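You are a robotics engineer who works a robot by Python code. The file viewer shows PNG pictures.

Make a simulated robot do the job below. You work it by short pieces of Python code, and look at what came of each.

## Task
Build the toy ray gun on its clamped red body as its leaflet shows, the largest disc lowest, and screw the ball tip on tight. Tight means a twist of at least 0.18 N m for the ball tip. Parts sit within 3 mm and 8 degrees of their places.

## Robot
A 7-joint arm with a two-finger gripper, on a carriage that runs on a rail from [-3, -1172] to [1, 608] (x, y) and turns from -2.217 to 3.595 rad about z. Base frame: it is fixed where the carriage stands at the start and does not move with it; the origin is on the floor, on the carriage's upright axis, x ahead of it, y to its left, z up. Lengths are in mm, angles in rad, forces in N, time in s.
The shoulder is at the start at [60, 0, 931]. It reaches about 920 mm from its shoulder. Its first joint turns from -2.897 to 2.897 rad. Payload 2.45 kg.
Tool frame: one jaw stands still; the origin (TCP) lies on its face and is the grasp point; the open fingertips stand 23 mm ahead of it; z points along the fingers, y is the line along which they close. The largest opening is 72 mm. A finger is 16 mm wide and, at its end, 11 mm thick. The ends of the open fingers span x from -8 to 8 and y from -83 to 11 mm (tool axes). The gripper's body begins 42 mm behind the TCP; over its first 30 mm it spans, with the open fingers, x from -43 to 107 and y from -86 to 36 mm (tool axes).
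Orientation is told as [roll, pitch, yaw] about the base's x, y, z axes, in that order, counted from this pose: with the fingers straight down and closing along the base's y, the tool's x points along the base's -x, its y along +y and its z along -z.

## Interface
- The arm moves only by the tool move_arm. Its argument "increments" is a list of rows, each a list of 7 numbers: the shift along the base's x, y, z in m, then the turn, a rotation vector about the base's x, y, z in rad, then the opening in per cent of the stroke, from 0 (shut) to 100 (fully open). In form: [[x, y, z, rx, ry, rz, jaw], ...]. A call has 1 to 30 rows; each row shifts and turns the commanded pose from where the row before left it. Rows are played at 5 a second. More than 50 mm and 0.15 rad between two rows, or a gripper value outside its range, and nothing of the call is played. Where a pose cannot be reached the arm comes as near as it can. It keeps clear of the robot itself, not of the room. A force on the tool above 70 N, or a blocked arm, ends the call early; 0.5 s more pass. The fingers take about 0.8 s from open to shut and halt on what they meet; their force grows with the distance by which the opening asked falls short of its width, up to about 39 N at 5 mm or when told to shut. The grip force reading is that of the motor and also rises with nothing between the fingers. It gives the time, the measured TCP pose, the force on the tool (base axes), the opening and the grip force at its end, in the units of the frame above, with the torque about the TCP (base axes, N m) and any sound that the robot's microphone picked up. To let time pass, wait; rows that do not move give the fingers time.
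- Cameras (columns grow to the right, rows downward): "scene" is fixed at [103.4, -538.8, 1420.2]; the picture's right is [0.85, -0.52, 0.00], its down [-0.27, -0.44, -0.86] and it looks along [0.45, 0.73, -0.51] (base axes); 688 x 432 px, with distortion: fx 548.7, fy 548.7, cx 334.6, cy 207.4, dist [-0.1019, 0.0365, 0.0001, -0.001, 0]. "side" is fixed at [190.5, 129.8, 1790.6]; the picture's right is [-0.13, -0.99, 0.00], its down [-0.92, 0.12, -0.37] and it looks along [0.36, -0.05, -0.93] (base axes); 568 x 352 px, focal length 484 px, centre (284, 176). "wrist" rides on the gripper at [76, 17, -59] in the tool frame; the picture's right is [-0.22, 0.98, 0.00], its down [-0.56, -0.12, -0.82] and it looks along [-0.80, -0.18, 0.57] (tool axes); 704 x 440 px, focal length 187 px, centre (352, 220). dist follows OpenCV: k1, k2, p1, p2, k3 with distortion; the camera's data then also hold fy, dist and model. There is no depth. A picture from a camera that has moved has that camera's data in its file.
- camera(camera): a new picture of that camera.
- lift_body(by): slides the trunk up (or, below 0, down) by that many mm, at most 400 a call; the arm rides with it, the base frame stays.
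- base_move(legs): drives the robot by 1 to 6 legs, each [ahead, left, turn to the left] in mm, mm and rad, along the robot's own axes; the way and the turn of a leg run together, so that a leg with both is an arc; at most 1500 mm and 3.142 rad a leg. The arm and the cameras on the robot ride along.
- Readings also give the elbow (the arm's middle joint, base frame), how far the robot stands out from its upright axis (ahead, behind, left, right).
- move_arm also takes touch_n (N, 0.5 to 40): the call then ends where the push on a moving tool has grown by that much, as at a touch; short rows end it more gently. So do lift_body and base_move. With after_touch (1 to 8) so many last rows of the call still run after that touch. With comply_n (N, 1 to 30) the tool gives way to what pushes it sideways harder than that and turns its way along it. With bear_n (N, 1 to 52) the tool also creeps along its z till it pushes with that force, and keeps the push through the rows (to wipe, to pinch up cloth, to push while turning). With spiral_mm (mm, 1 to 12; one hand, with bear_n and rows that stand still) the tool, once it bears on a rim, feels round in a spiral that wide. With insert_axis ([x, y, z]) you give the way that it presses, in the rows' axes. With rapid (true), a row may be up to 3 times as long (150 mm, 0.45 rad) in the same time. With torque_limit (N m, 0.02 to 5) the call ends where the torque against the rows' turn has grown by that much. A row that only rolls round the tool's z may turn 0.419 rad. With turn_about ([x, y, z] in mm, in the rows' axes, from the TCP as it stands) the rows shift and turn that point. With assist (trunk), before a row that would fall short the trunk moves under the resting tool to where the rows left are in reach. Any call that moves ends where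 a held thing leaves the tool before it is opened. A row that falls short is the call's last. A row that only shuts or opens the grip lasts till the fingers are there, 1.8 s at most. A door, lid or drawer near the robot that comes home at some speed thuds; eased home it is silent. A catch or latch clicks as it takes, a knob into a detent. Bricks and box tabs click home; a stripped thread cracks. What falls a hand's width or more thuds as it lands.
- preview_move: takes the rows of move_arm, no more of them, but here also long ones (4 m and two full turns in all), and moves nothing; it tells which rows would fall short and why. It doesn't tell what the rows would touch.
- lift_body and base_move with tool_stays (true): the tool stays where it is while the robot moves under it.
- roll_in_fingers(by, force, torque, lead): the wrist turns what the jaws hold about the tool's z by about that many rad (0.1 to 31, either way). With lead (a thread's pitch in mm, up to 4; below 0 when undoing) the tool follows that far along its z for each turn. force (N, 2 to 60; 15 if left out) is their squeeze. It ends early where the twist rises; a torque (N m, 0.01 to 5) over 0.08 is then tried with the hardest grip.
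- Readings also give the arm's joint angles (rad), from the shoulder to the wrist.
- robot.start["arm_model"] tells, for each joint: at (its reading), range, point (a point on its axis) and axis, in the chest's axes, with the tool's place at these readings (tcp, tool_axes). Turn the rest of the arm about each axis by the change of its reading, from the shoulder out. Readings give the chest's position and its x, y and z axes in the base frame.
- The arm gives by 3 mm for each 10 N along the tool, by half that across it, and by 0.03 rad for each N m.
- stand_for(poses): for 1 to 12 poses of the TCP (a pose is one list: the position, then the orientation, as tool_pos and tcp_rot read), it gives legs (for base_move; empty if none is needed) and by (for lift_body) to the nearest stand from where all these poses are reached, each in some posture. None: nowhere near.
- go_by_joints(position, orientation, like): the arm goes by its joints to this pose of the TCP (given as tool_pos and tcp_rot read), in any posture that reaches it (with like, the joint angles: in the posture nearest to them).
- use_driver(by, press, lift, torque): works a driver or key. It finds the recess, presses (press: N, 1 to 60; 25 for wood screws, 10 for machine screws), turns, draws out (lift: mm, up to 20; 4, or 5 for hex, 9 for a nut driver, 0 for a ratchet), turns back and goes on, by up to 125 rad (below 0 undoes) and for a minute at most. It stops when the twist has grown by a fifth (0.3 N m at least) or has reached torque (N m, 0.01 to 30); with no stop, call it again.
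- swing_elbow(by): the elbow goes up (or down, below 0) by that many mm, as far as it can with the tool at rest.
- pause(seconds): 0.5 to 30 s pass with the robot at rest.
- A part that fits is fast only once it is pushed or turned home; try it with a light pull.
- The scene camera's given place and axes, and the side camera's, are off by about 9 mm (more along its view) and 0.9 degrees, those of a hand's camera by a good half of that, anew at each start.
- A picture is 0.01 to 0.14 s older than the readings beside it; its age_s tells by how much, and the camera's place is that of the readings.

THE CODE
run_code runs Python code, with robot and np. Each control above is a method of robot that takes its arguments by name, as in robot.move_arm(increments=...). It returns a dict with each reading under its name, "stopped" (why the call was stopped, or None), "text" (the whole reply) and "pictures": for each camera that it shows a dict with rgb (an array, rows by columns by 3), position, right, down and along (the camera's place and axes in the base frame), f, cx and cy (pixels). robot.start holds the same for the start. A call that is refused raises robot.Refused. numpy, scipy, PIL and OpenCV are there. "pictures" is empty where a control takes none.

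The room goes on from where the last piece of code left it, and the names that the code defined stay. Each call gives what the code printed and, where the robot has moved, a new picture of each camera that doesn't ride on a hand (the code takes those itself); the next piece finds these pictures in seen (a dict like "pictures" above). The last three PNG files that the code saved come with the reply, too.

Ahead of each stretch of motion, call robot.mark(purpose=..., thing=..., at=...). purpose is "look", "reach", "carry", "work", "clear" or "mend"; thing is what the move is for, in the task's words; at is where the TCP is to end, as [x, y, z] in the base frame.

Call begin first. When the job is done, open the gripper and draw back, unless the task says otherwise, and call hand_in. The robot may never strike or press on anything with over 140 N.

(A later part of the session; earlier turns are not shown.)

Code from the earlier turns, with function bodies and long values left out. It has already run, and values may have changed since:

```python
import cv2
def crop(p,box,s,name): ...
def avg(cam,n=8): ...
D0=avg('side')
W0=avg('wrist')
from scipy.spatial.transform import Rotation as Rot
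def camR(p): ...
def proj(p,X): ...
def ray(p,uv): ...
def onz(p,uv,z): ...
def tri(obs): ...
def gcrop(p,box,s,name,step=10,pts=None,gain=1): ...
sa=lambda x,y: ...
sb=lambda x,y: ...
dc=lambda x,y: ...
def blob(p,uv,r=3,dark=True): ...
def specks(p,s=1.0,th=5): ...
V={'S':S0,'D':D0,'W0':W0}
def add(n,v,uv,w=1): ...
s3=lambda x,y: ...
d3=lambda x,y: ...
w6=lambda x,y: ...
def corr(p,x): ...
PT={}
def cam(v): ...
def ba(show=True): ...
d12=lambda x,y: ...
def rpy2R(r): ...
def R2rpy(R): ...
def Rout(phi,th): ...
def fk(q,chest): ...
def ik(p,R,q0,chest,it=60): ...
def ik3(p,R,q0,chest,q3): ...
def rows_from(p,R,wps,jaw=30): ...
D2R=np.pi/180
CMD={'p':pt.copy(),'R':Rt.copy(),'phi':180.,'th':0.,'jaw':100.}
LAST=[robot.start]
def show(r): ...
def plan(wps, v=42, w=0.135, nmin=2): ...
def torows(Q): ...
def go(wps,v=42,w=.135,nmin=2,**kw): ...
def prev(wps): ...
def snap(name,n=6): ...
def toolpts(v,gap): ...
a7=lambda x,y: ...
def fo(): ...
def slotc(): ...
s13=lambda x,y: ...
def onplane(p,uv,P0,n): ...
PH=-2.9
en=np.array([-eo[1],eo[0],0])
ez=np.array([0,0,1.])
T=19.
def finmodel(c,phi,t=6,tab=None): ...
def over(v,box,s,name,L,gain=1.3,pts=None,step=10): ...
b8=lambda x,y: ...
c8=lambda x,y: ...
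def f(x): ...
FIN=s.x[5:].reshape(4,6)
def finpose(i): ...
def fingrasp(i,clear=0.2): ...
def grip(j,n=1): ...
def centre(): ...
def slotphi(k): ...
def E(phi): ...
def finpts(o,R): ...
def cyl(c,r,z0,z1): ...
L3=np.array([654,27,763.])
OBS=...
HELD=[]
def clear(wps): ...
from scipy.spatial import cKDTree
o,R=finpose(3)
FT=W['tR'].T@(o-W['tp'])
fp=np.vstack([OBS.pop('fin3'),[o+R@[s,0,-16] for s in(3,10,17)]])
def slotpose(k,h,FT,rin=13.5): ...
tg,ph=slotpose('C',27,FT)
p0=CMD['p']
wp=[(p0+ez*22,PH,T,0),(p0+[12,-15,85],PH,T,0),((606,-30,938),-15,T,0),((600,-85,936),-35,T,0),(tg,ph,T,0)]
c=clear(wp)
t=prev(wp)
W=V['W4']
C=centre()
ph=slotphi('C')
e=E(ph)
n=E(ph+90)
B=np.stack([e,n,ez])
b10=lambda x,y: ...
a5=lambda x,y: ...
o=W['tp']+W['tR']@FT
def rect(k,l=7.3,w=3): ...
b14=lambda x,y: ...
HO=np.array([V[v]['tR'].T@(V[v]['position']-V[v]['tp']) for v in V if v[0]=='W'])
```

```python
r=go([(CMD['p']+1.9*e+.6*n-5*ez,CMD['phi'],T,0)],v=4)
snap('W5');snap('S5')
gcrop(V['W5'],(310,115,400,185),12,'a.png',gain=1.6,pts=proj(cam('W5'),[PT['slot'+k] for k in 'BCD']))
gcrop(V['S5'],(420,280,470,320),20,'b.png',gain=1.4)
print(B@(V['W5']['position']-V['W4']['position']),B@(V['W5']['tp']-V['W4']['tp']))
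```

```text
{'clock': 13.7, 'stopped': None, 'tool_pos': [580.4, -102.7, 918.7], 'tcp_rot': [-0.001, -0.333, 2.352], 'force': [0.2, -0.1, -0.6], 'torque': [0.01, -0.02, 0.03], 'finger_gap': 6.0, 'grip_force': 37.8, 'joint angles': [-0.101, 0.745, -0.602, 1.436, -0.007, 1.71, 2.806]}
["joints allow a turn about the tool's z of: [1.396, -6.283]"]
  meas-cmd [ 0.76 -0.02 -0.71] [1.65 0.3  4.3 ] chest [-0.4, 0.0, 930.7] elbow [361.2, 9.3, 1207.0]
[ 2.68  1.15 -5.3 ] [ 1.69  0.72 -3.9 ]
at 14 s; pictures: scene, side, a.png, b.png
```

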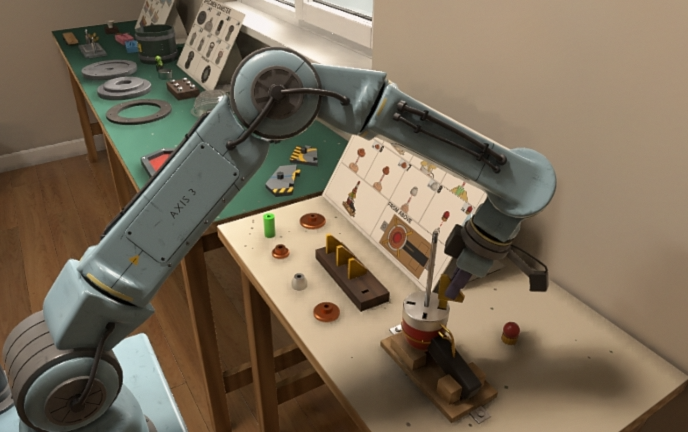

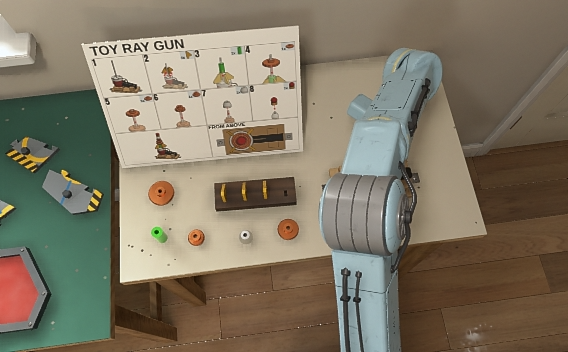

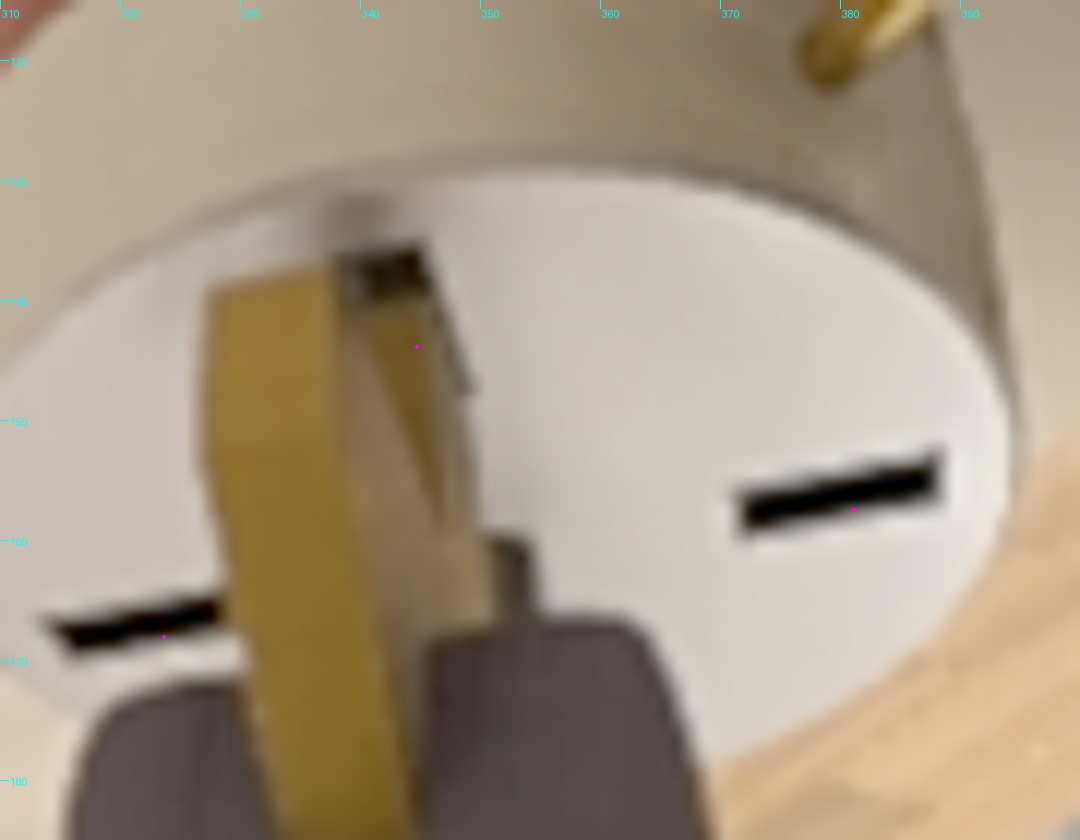

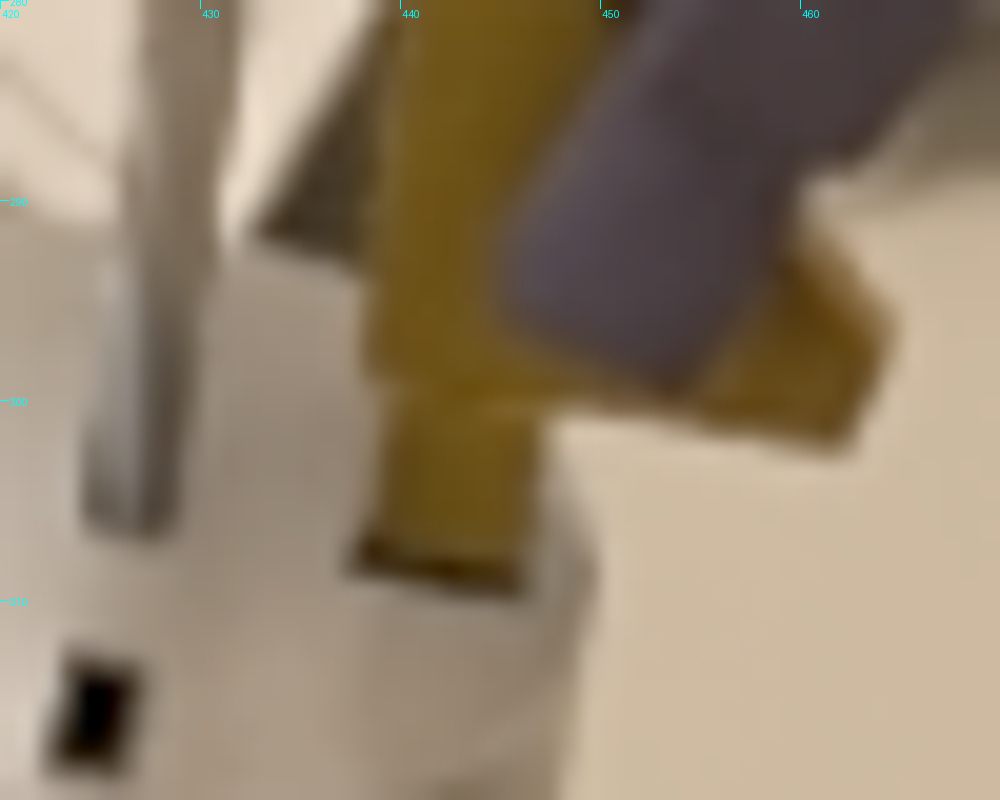

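```python
robot.mark(purpose='work',thing='first fin',at=(CMD['p']-20*ez).tolist())
r=go([(CMD['p']-22*ez,CMD['phi'],T,0)],v=2.5,touch_n=7)
snap('W6');snap('S6')
gcrop(V['W6'],(280,115,420,215),8,'a.png',gain=1.6)
gcrop(V['S6'],(410,265,480,325),14,'b.png',gain=1.4)
```

```text
{'clock': 16.8, 'stopped': "stopped in row 11: the force on the tool changed by as much as was asked; the commanded pose now lies on the row's line, as far along as the tool got", 'tool_pos': [580.6, -102.0, 899.7], 'tcp_rot': [-0.001, -0.333, 2.352], 'force': [-0.7, 0.3, 0.5], 'torque': [0.01, 0.01, 0.03], 'finger_gap': 6.0, 'grip_force': 37.6, 'joint angles': [-0.105, 0.768, -0.604, 1.461, 0.031, 1.662, 2.81]}
["joints allow a turn about the tool's z of: [1.396, -6.283]", "stopped in row 11: the force on the tool changed by as much as was asked; the commanded pose now lies on the row's line, as far along as the tool got"]
  meas-cmd [0.96 0.68 2.29] [1.65 0.3  4.3 ] chest [-0.5, 0.0, 930.7] elbow [362.3, 9.7, 1202.0]
at 17 s; pictures: scene, side, a.png, b.png
```

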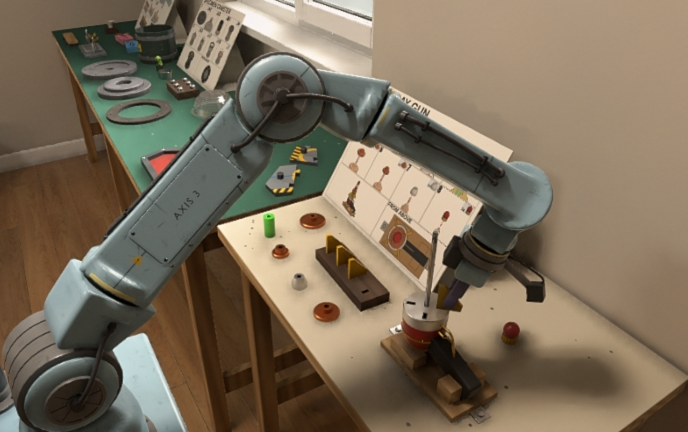

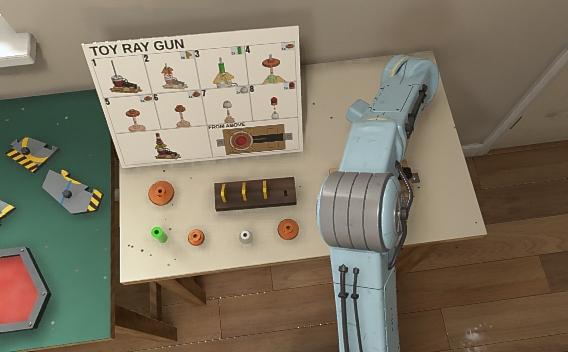

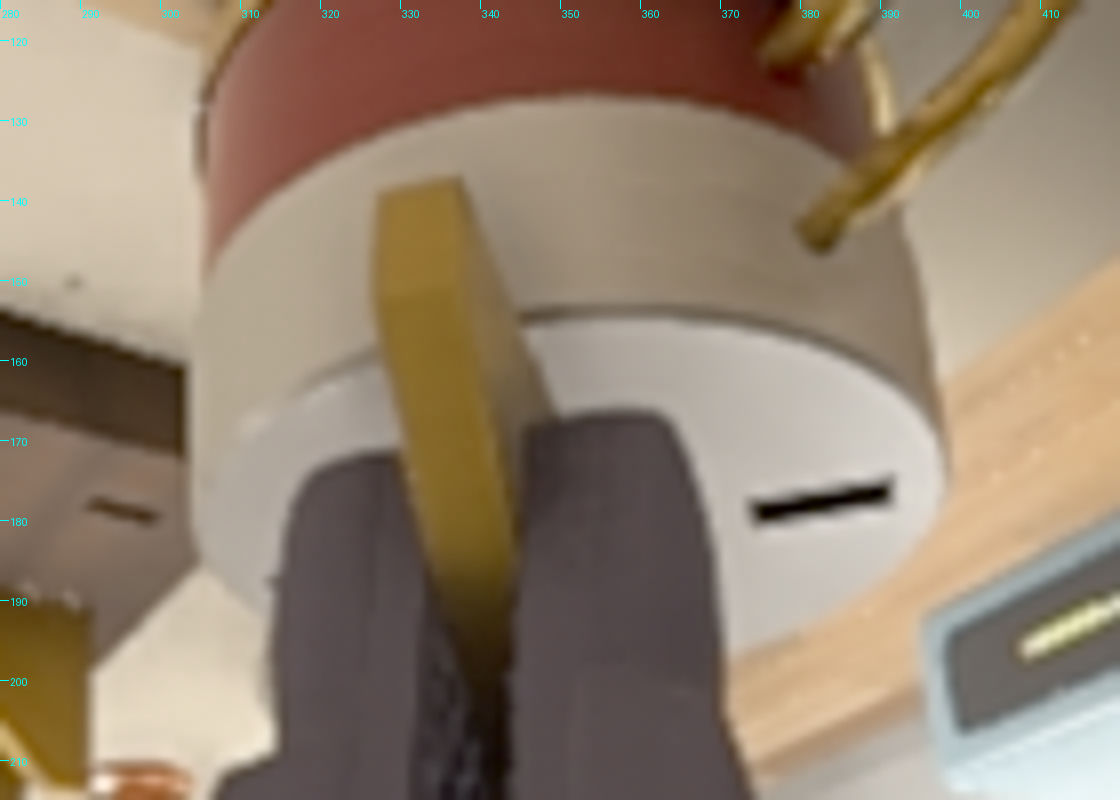

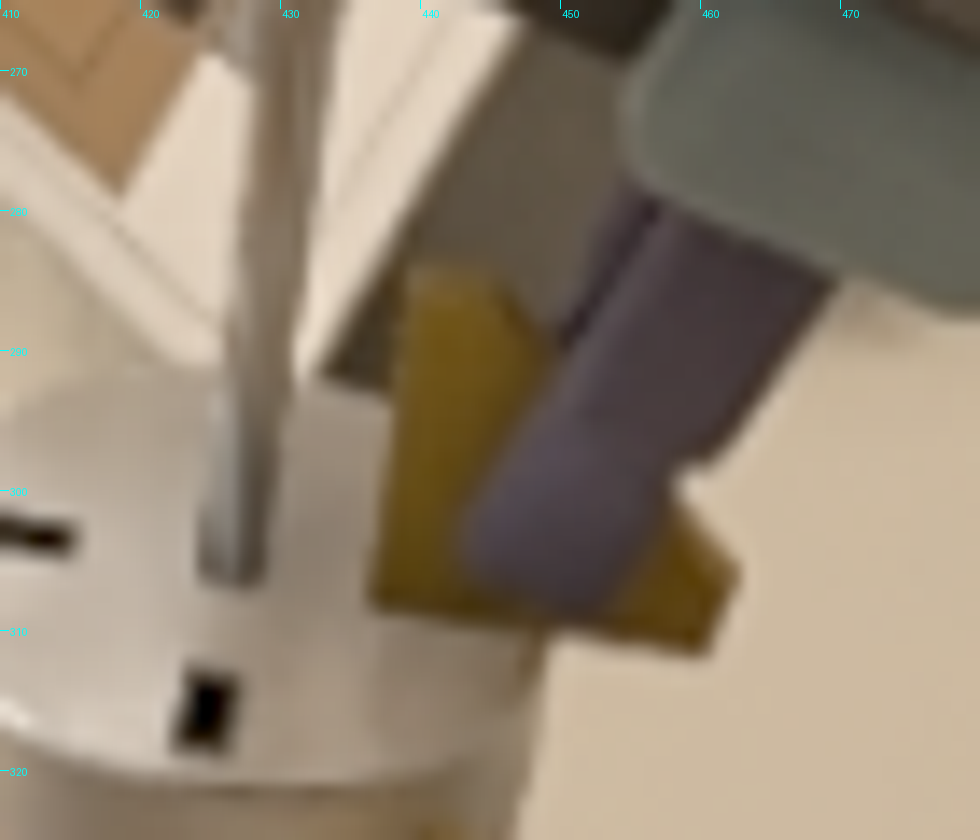

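```python
for uv in [(708,658),(368,610),(408,280)]:print(B@(onplane(cam('S6'),(410+uv[0]/14,265+uv[1]/14),C-2.8*n,n)-C))
print(B@(V['W6']['tp']-C))
```

```text
[51.34 -2.8   0.65]
[15.05 -2.8  -0.36]
[14.42 -2.8  45.2 ]
[38.77 -1.26 34.64]
at 17 s; pictures: none, as the robot has not moved
```

```python
def placed(k):OBS['fin'+k]=finpts(centre()+15*E(slotphi(k)),Rot.from_euler('z',slotphi(k),degrees=True).as_matrix())
HM=np.array([76.8,16.9,-60.1])
def here():
    r=LAST[0];p=robot.camera(camera='wrist')['pictures']['wrist'];return (np.array(r['tool_pos'])+p['position']-rpy2R(r['tcp_rot'])@HM)/2
HELD.clear();placed('C');PH=-2.2
CMD['p']=np.array([580.4,-102.4,899.6])
robot.mark(purpose='clear',thing='first fin',at=(CMD['p']+8*e+38*ez).tolist())
grip(22)
p0=CMD['p'];g=fingrasp(2,0)-1.5*ez
wp=[(p0-2*n+3*e+10*ez,ph,T,24),(p0-2*n+14*e+42*ez,ph,T,26),((612,-45,952),-22,T,28),((590,60,935),PH,T,28),(g-4*en+55*ez,PH,T,28),(g-3*en+7*ez,PH,T,26)]
c=clear(wp);t=prev(wp);print(t)
```

```text
{'clock': 17.3, 'stopped': None, 'tool_pos': [580.6, -102.0, 899.7], 'tcp_rot': [0.001, -0.333, 2.353], 'force': [0.0, -1.4, -0.3], 'torque': [0.01, -0.02, -0.03], 'finger_gap': 16.0, 'grip_force': 0.1, 'joint angles': [-0.105, 0.768, -0.604, 1.461, 0.031, 1.66, 2.81]}
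['mean force: [-0.06, 0.1, 0.41]', "joints allow a turn about the tool's z of: [1.396, -6.283]"]
  meas-cmd [0.2 0.4 0.1] [0.32 1.65 5.95] chest [-0.5, 0.0, 930.7] elbow [362.3, 9.7, 1202.0]
{'rod': (9.6, 'block', '1/50'), 'body': (13.5, 'ff', '1/50'), 'leaflet': (13.8, 'cam2', '50/50'), 'fin1': (14.8, 'mf', '46/50'), 'fin2': (3.0, 'ff', '50/50'), 'finC': (0.0, 'ff', '1/50')}
every row is in reach
at 17 s; pictures: scene, side
```

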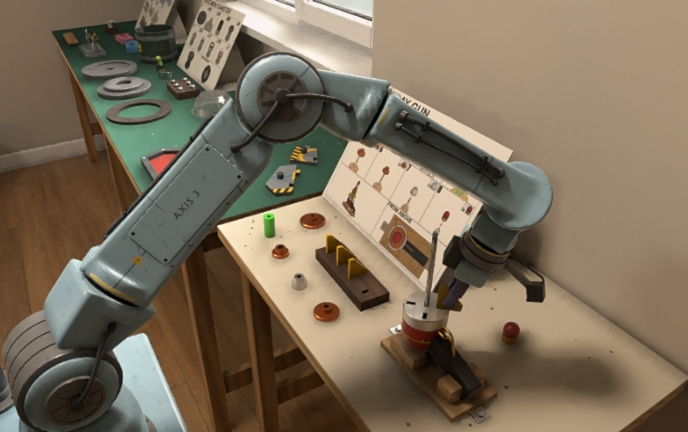

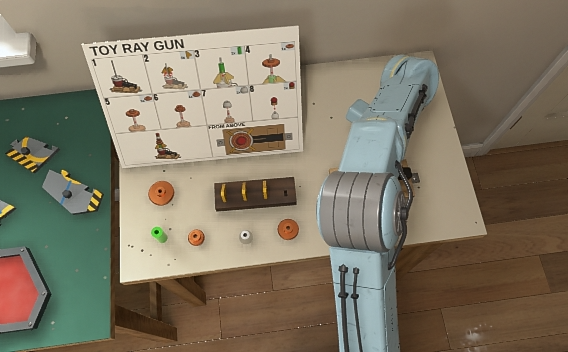

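```python
def sync():CMD['p']=here()
r=go(wp[:2],v=20)
robot.mark(purpose='reach',thing='second fin',at=g.tolist())
r=go(wp[2:],v=32);sync()
r=go([(g,PH,T,20)],v=5)
print('err',here()-g)
if not r['stopped'] and np.linalg.norm(r['force'])<4: r=grip(0)
snap('W7');snap('S7')
gcrop(V['W7'],(230,110,410,290),6,'a.png',gain=1.4)
gcrop(V['S7'],(310,170,480,340),6,'b.png',gain=1.4)
```

```text
{'clock': 18.8, 'stopped': None, 'tool_pos': [589.0, -113.3, 941.3], 'tcp_rot': [-0.001, -0.332, 2.353], 'force': [-0.4, 0.4, 0.2], 'torque': [0.02, -0.01, -0.03], 'finger_gap': 18.9, 'grip_force': 0.0, 'joint angles': [-0.072, 0.747, -0.604, 1.354, -0.065, 1.81, 2.775]}
["joints allow a turn about the tool's z of: [1.396, -6.283]"]
  meas-cmd [ 0.2   0.48 -0.3 ] [ 0.94 -0.4   3.9 ] chest [-0.5, 0.0, 930.7] elbow [359.0, -2.0, 1210.0]
{'clock': 21.7, 'stopped': None, 'tool_pos': [568.0, 123.7, 822.8], 'tcp_rot': [0.0, -0.333, 3.099], 'force': [0.1, -0.4, 0.3], 'torque': [0.0, -0.01, 0.02], 'finger_gap': 18.9, 'grip_force': 0.0, 'joint angles': [-0.45, 0.829, -0.396, 1.531, -0.033, 1.408, 2.707]}
["joints allow a turn about the tool's z of: [1.745, -6.283]"]
  meas-cmd [ 0.85  2.5  -0.47] [ 0.06  1.39 -4.2 ] chest [-0.4, 0.0, 931.0] elbow [357.3, 128.1, 1179.4]
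{'clock': 22.8, 'stopped': None, 'tool_pos': [566.8, 124.3, 818.5], 'tcp_rot': [0.001, -0.33, 3.105], 'force': [0.3, 0.2, 0.2], 'torque': [0.02, 0.02, 0.01], 'finger_gap': 14.2, 'grip_force': 0.1, 'joint angles': [-0.452, 0.834, -0.394, 1.536, -0.024, 1.395, 2.705]}
["joints allow a turn about the tool's z of: [1.745, -6.283]"]
  meas-cmd [-0.5   0.11  2.23] [-1.01 -1.58  2.13] chest [-0.5, 0.0, 931.0] elbow [359.9, 130.0, 1176.7]
err [-1.03 -0.65  1.44]
{'clock': 23.6, 'stopped': None, 'tool_pos': [566.8, 124.2, 818.4], 'tcp_rot': [0.001, -0.33, 3.105], 'force': [0.0, 0.2, -0.7], 'torque': [-0.01, -0.04, 0.0], 'finger_gap': 6.0, 'grip_force': 38.0, 'joint angles': [-0.452, 0.834, -0.394, 1.536, -0.024, 1.395, 2.705]}
['mean force: [0.24, 0.56, 0.11]', "joints allow a turn about the tool's z of: [1.745, -6.283]"]
  meas-cmd [-0.5   0.01  2.13] [-1.01 -1.58  2.13] chest [-0.5, 0.0, 931.0] elbow [359.9, 130.0, 1176.7]
at 24 s; pictures: scene, side, a.png, b.png
```

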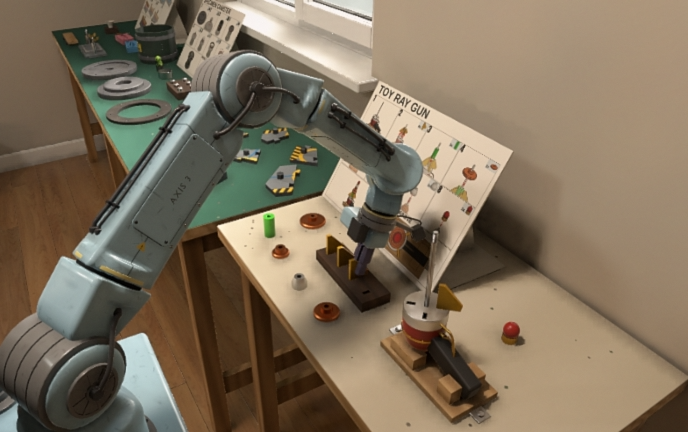

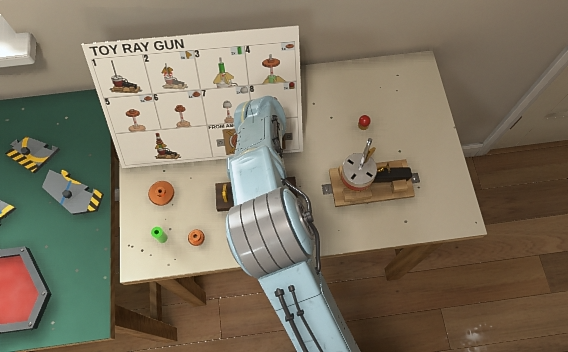

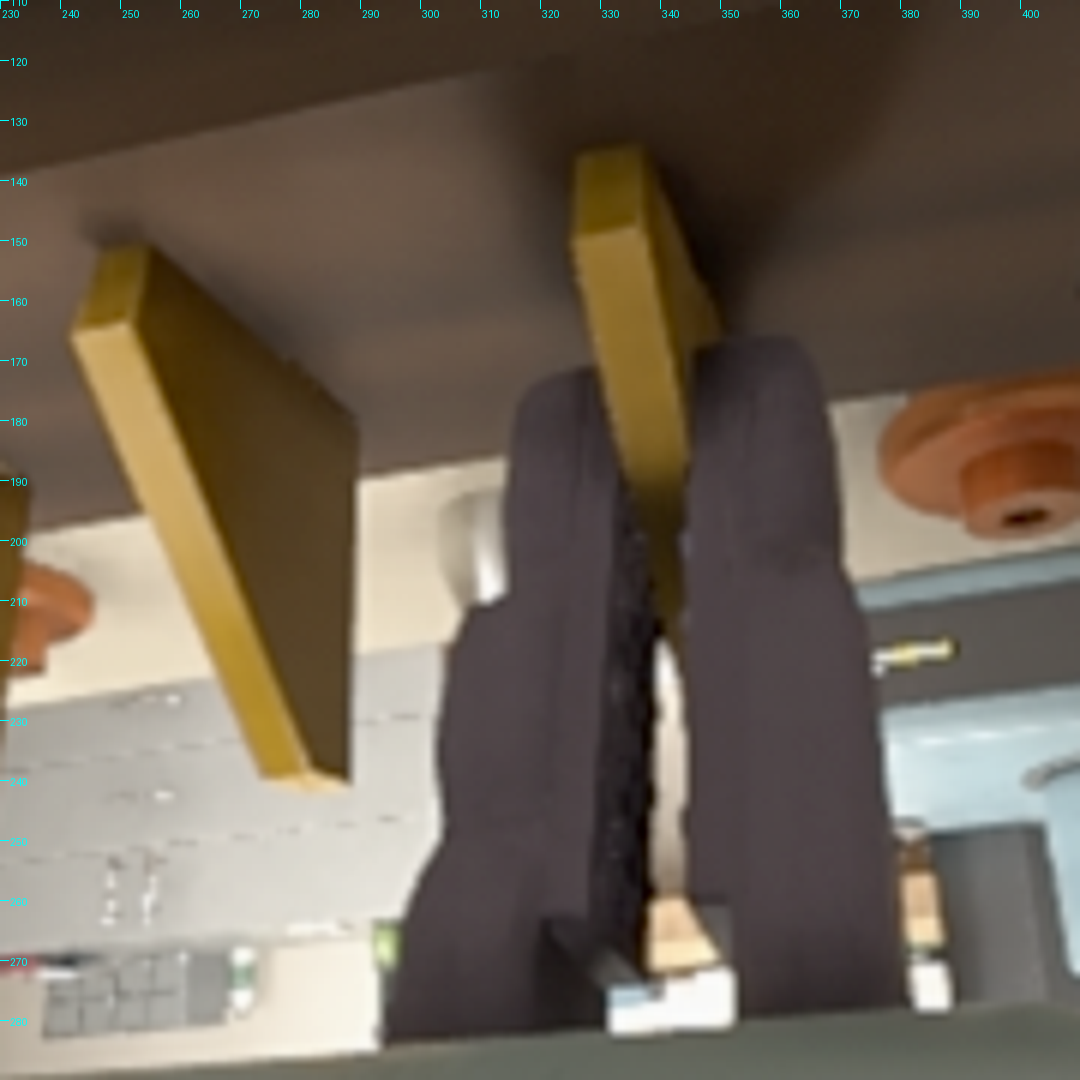

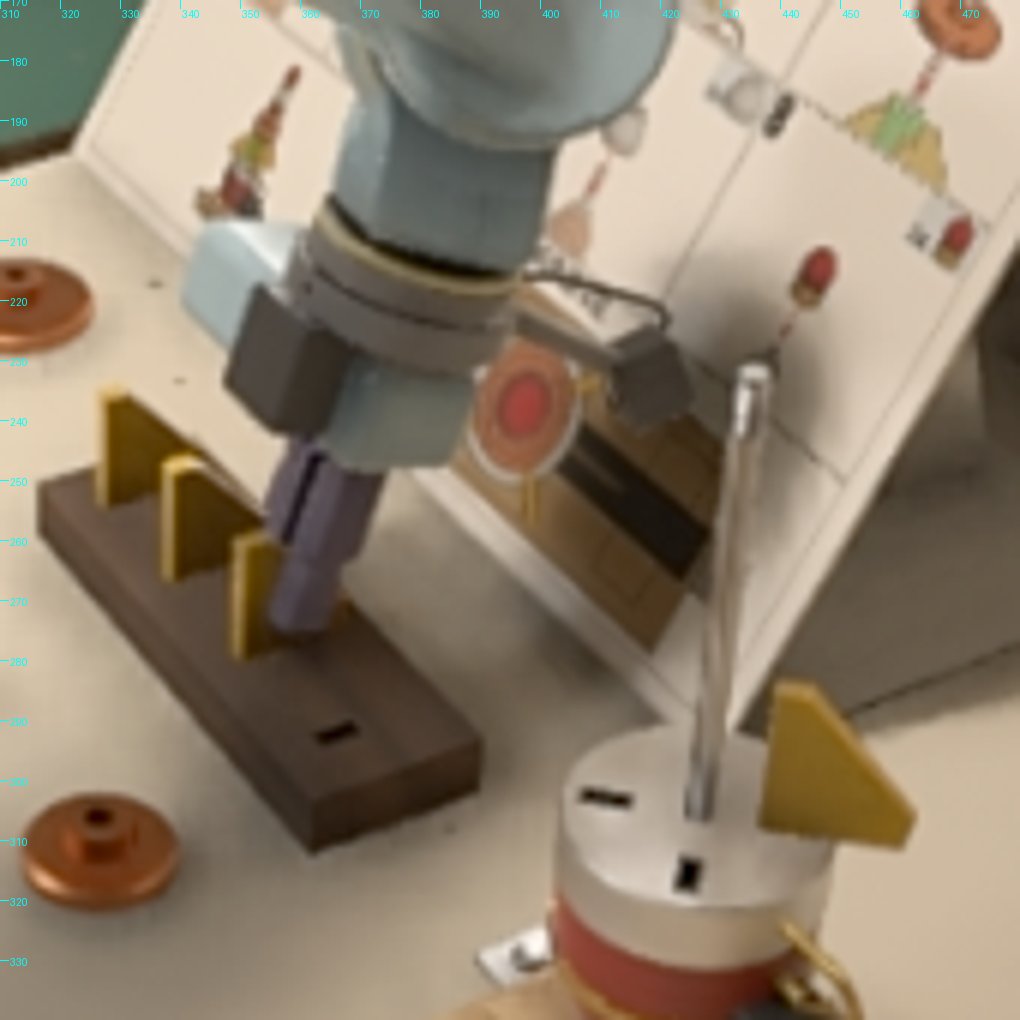

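```python
FP=(fp-V['W3']['tp'])@V['W3']['tR']
OBS.pop('fin2');HELD[:]=[(FP,6)]
def frame(k):
    ph=slotphi(k);return ph,E(ph),E(ph+90),np.stack([E(ph),E(ph+90),ez])
ph,e,n,B=frame('D');sync();p0=CMD['p']
tg=C+38.7*e-2.2*n+(36.2+22)*ez
wp=[(p0+ez*22,PH,T,0),(p0+[8,-30,85],6,T,0),((588,10,938),32,T,0),(tg+3*e+8*ez,ph,T,0),(tg,ph,T,0)]
c=clear(wp);t=prev(wp);print(t)
if c>3 and t.startswith('every'):
    robot.mark(purpose='carry',thing='second fin',at=(tg-22*ez).tolist())
    r=go(wp,v=24)
    snap('W8');snap('S8')
    over('W8',(295,110,405,190),11,'a.png',rect('A',6.6,2.9)+rect('D',6.6,2.9)+rect('C',6.6,2.9),gain=1.4)
    gcrop(V['S8'],(390,220,500,340),9,'b.png',gain=1.4)
    print(B@(here()-C))
```

```text
{'rod': (8.1, 'block', '34/34'), 'body': (10.5, 'held', '34/34'), 'leaflet': (13.4, 'cam2', '1/34'), 'fin0': (39.6, 'palm', '1/34'), 'fin1': (25.8, 'mf', '1/34'), 'finC': (17.6, 'held', '34/34')}
every row is in reach
{'clock': 26.8, 'stopped': None, 'tool_pos': [584.6, -49.3, 922.5], 'tcp_rot': [-0.002, -0.332, -2.366], 'force': [0.0, 0.0, 0.0], 'torque': [0.01, 0.01, 0.0], 'finger_gap': 6.0, 'grip_force': 37.9, 'joint angles': [-0.183, 0.653, -0.314, 1.497, -0.487, 1.466, 1.881]}
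["joints allow a turn about the tool's z of: [2.967, -5.236]"]
  meas-cmd [ 1.2  -1.4  -0.76] [ 1.08  1.6  -2.96] chest [-0.5, 0.0, 931.0] elbow [331.1, 41.4, 1232.2]
[38.32 -4.06 57.41]
at 27 s; pictures: scene, side, a.png, b.png
```

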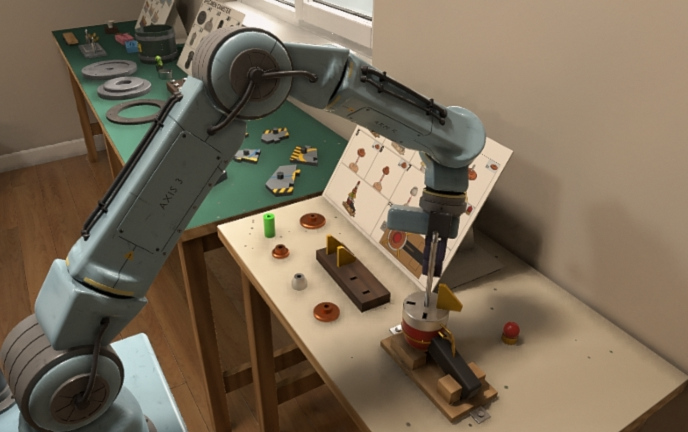

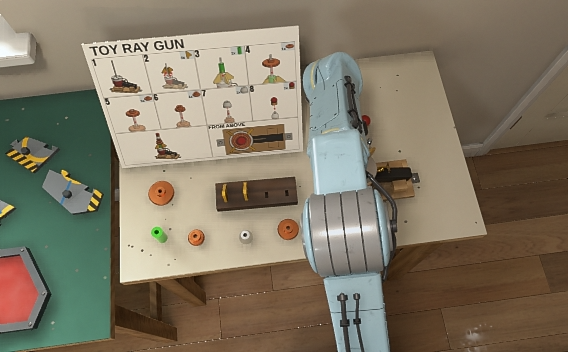

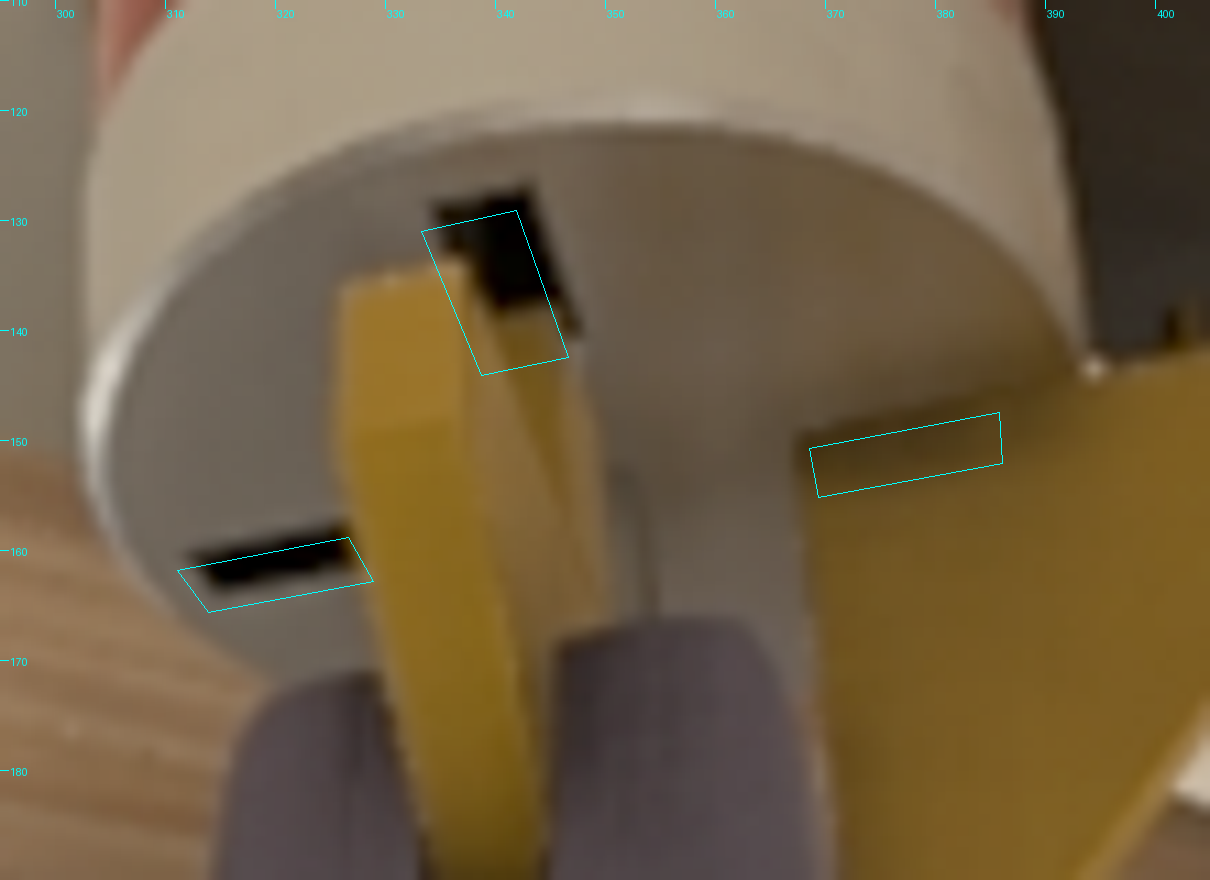

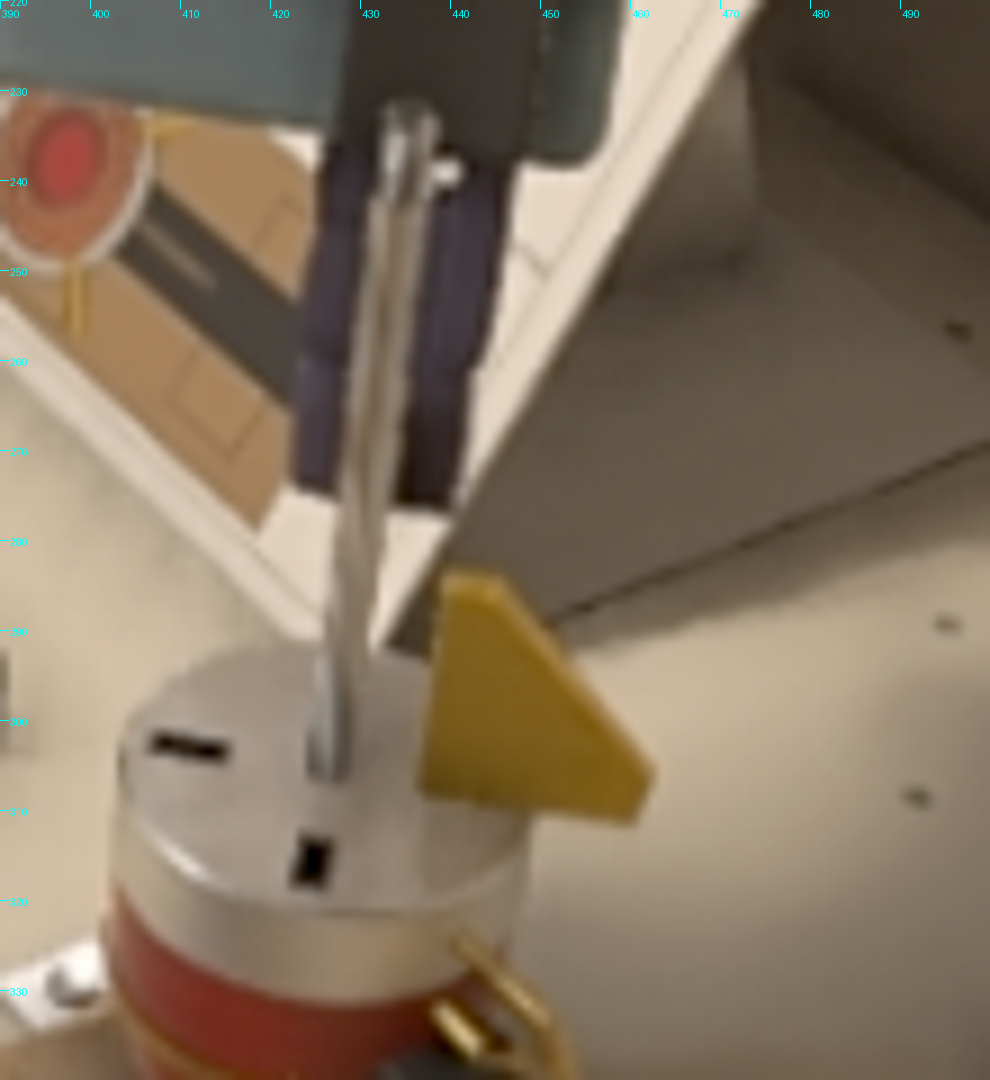

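```python
p0=CMD['p']+1.5*e+.2*n
robot.mark(purpose='work',thing='second fin',at=(p0-22*ez).tolist())
r=go([(p0-3*ez,ph,T,0),(p0-25*ez,ph,T,0)],v=2.5,touch_n=7)
print(B@(here()-C))
snap('W9');snap('S9')
gcrop(V['W9'],(280,115,420,215),8,'a.png',gain=1.6)
```

```text
{'clock': 29.6, 'stopped': None, 'tool_pos': [584.1, -47.6, 899.8], 'tcp_rot': [0.0, -0.336, -2.365], 'force': [-2.1, -2.1, 5.7], 'torque': [-0.08, 0.08, 0.01], 'finger_gap': 6.0, 'grip_force': 37.7, 'joint angles': [-0.185, 0.682, -0.312, 1.52, -0.461, 1.403, 1.913]}
["joints allow a turn about the tool's z of: [2.967, -5.236]"]
  meas-cmd [-0.23 -0.89  1.54] [-3.08  3.13 -1.31] chest [-0.8, -0.1, 931.1] elbow [340.3, 40.8, 1221.0]
[39.11 -3.06 35.23]
at 30 s; pictures: scene, side, a.png
```

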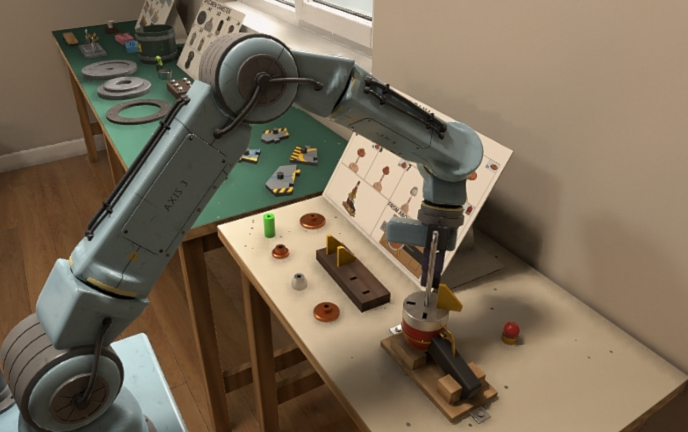

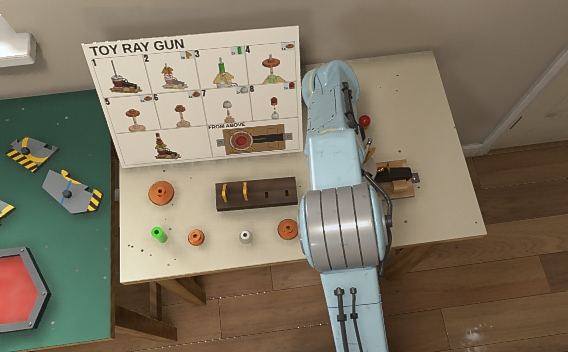

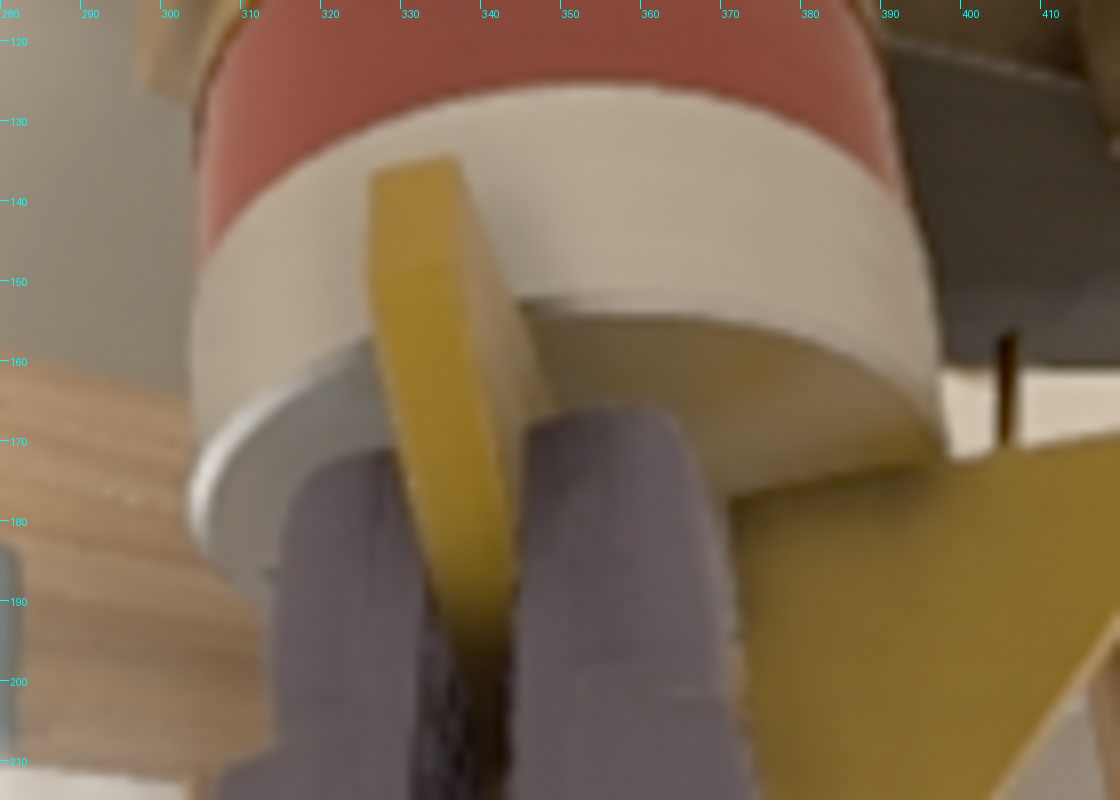

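```python
snap('D9')
def yel(p):
    a=p['rgb'].astype(float);return np.clip((a[...,0]+a[...,1])/2-1.35*a[...,2]-8,0,None)
def shift(p,q,box):
    a=yel(p)[box[1]:box[3],box[0]:box[2]].astype(np.float32);b=yel(q)[box[1]:box[3],box[0]:box[2]].astype(np.float32)
    cc,M=cv2.findTransformECC(a,b,np.eye(2,3,dtype=np.float32),cv2.MOTION_TRANSLATION,(3,100,1e-6),None,1);return M[:,2],cc
FIN0=FIN.copy()
def refin(i,dv):
    X=FIN0[i,:3]+[10,0,25];u=proj(cam('D'),X)[0];s,cc=shift(D0,V[dv],(int(u[0])-8,int(u[1])-14,int(u[0])+9,int(u[1])+12))
    d=onz(cam('D'),u+s,X[2])-X;print(i,s,cc,d)
    if cc>.9:FIN[i,:3]=FIN0[i,:3]+d;OBS['fin%d'%i]=finpts(*finpose(i))
refin(0,'D9');refin(1,'D9')
HELD.clear();placed('D')
p0=CMD['p'];g=fingrasp(1,0)-1.*ez
CMD['jaw']=22
wp=[(p0-2*n+3*e+11*ez,ph,T,24),(p0-2*n+14*e+44*ez,ph,T,26),((588,70,935),12,T,28),(g-6*en+55*ez,PH,T,28),(g-4.5*en+7*ez,PH,T,26)]
c=clear(wp);t=prev(wp);print(t)
```

```text
0 [ 1.   -0.02] 0.9869771123649695 [-0.26 -2.13  0.  ]
1 [ 0.98 -0.85] 0.9844917915024516 [ 1.64 -2.3   0.  ]
{'rod': (10.3, 'block', '1/44'), 'body': (12.7, 'ff', '1/44'), 'leaflet': (12.1, 'cam2', '44/44'), 'fin0': (16.2, 'mf', '40/44'), 'fin1': (4.4, 'ff', '43/44'), 'finC': (21.9, 'ff', '1/44'), 'finD': (0.0, 'ff', '1/44')}
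every row is in reach
at 30 s; pictures: scene, side
```

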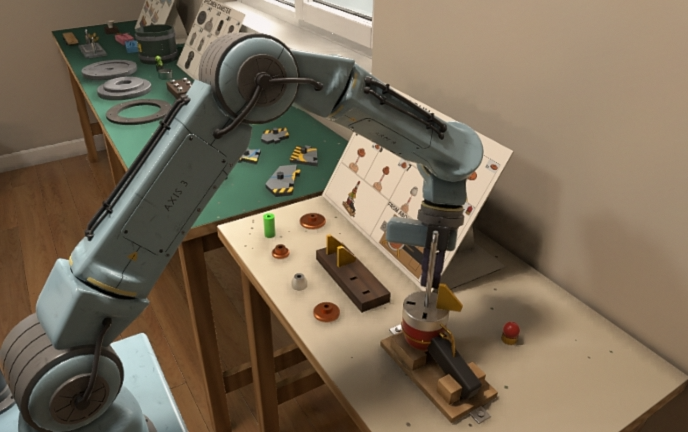

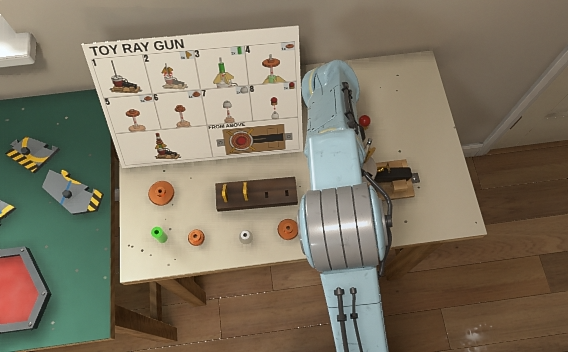

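```python
FIN[1,:3]=FIN0[1,:3]+[-.2,-2.2,0];g=fingrasp(1,0)-1.*ez
wp=[(p0-2*n+3*e+11*ez,ph,T,24),(p0-2*n+14*e+44*ez,ph,T,26),((588,70,935),12,T,28),(g-6*en+55*ez,PH,T,28),(g-4.5*en+7*ez,PH,T,26)]
robot.mark(purpose='clear',thing='second fin',at=wp[1][0].tolist())
grip(22);r=go(wp[:2],v=20)
robot.mark(purpose='reach',thing='third fin',at=g.tolist())
r=go(wp[2:],v=32)
snap('W10');print(here()-g)
o,R=finpose(1)
over('W10',(290,110,380,230),9,'a.png',finmodel(o+R@[4.5,0,42.6],PH),gain=1.5)
gcrop(V['W10'],(290,110,380,230),9,'b.png',gain=1.5)
```

```text
{'clock': 30.6, 'stopped': None, 'tool_pos': [583.9, -47.6, 899.8], 'tcp_rot': [0.0, -0.334, -2.365], 'force': [0.2, 0.3, -0.3], 'torque': [0.01, -0.01, 0.02], 'finger_gap': 16.0, 'grip_force': 0.0, 'joint angles': [-0.185, 0.681, -0.312, 1.524, -0.457, 1.401, 1.913]}
['mean force: [-0.51, -0.48, 0.21]', "joints allow a turn about the tool's z of: [2.967, -5.236]"]
  meas-cmd [-0.43 -0.89  1.54] [-1.67  1.7  -1.31] chest [-0.5, 0.0, 930.9] elbow [339.3, 40.3, 1222.1]
{'clock': 32.1, 'stopped': None, 'tool_pos': [595.8, -38.4, 942.4], 'tcp_rot': [-0.002, -0.331, -2.364], 'force': [-0.6, -0.5, 0.3], 'torque': [-0.01, 0.0, -0.03], 'finger_gap': 18.7, 'grip_force': 0.0, 'joint angles': [-0.197, 0.663, -0.323, 1.414, -0.513, 1.562, 1.843]}
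["joints allow a turn about the tool's z of: [2.967, -5.236]"]
  meas-cmd [ 0.09 -0.09  0.14] [ 1.78  0.89 -0.96] chest [-0.5, -0.1, 930.9] elbow [337.0, 42.0, 1229.7]
{'clock': 34.8, 'stopped': None, 'tool_pos': [569.5, 161.2, 823.2], 'tcp_rot': [-0.001, -0.331, 3.106], 'force': [0.1, -0.9, 0.3], 'torque': [0.03, -0.02, 0.02], 'finger_gap': 18.7, 'grip_force': 0.0, 'joint angles': [-0.51, 0.852, -0.396, 1.48, -0.019, 1.443, 2.747]}
["joints allow a turn about the tool's z of: [1.745, -6.283]"]
  meas-cmd [ 0.45 -1.39 -0.4 ] [ 0.92 -0.65  2.48] chest [0.7, -0.1, 930.4] elbow [351.9, 147.3, 1170.7]
[-0.08 -5.37  6.52]
at 35 s; pictures: scene, side, a.png, b.png
```

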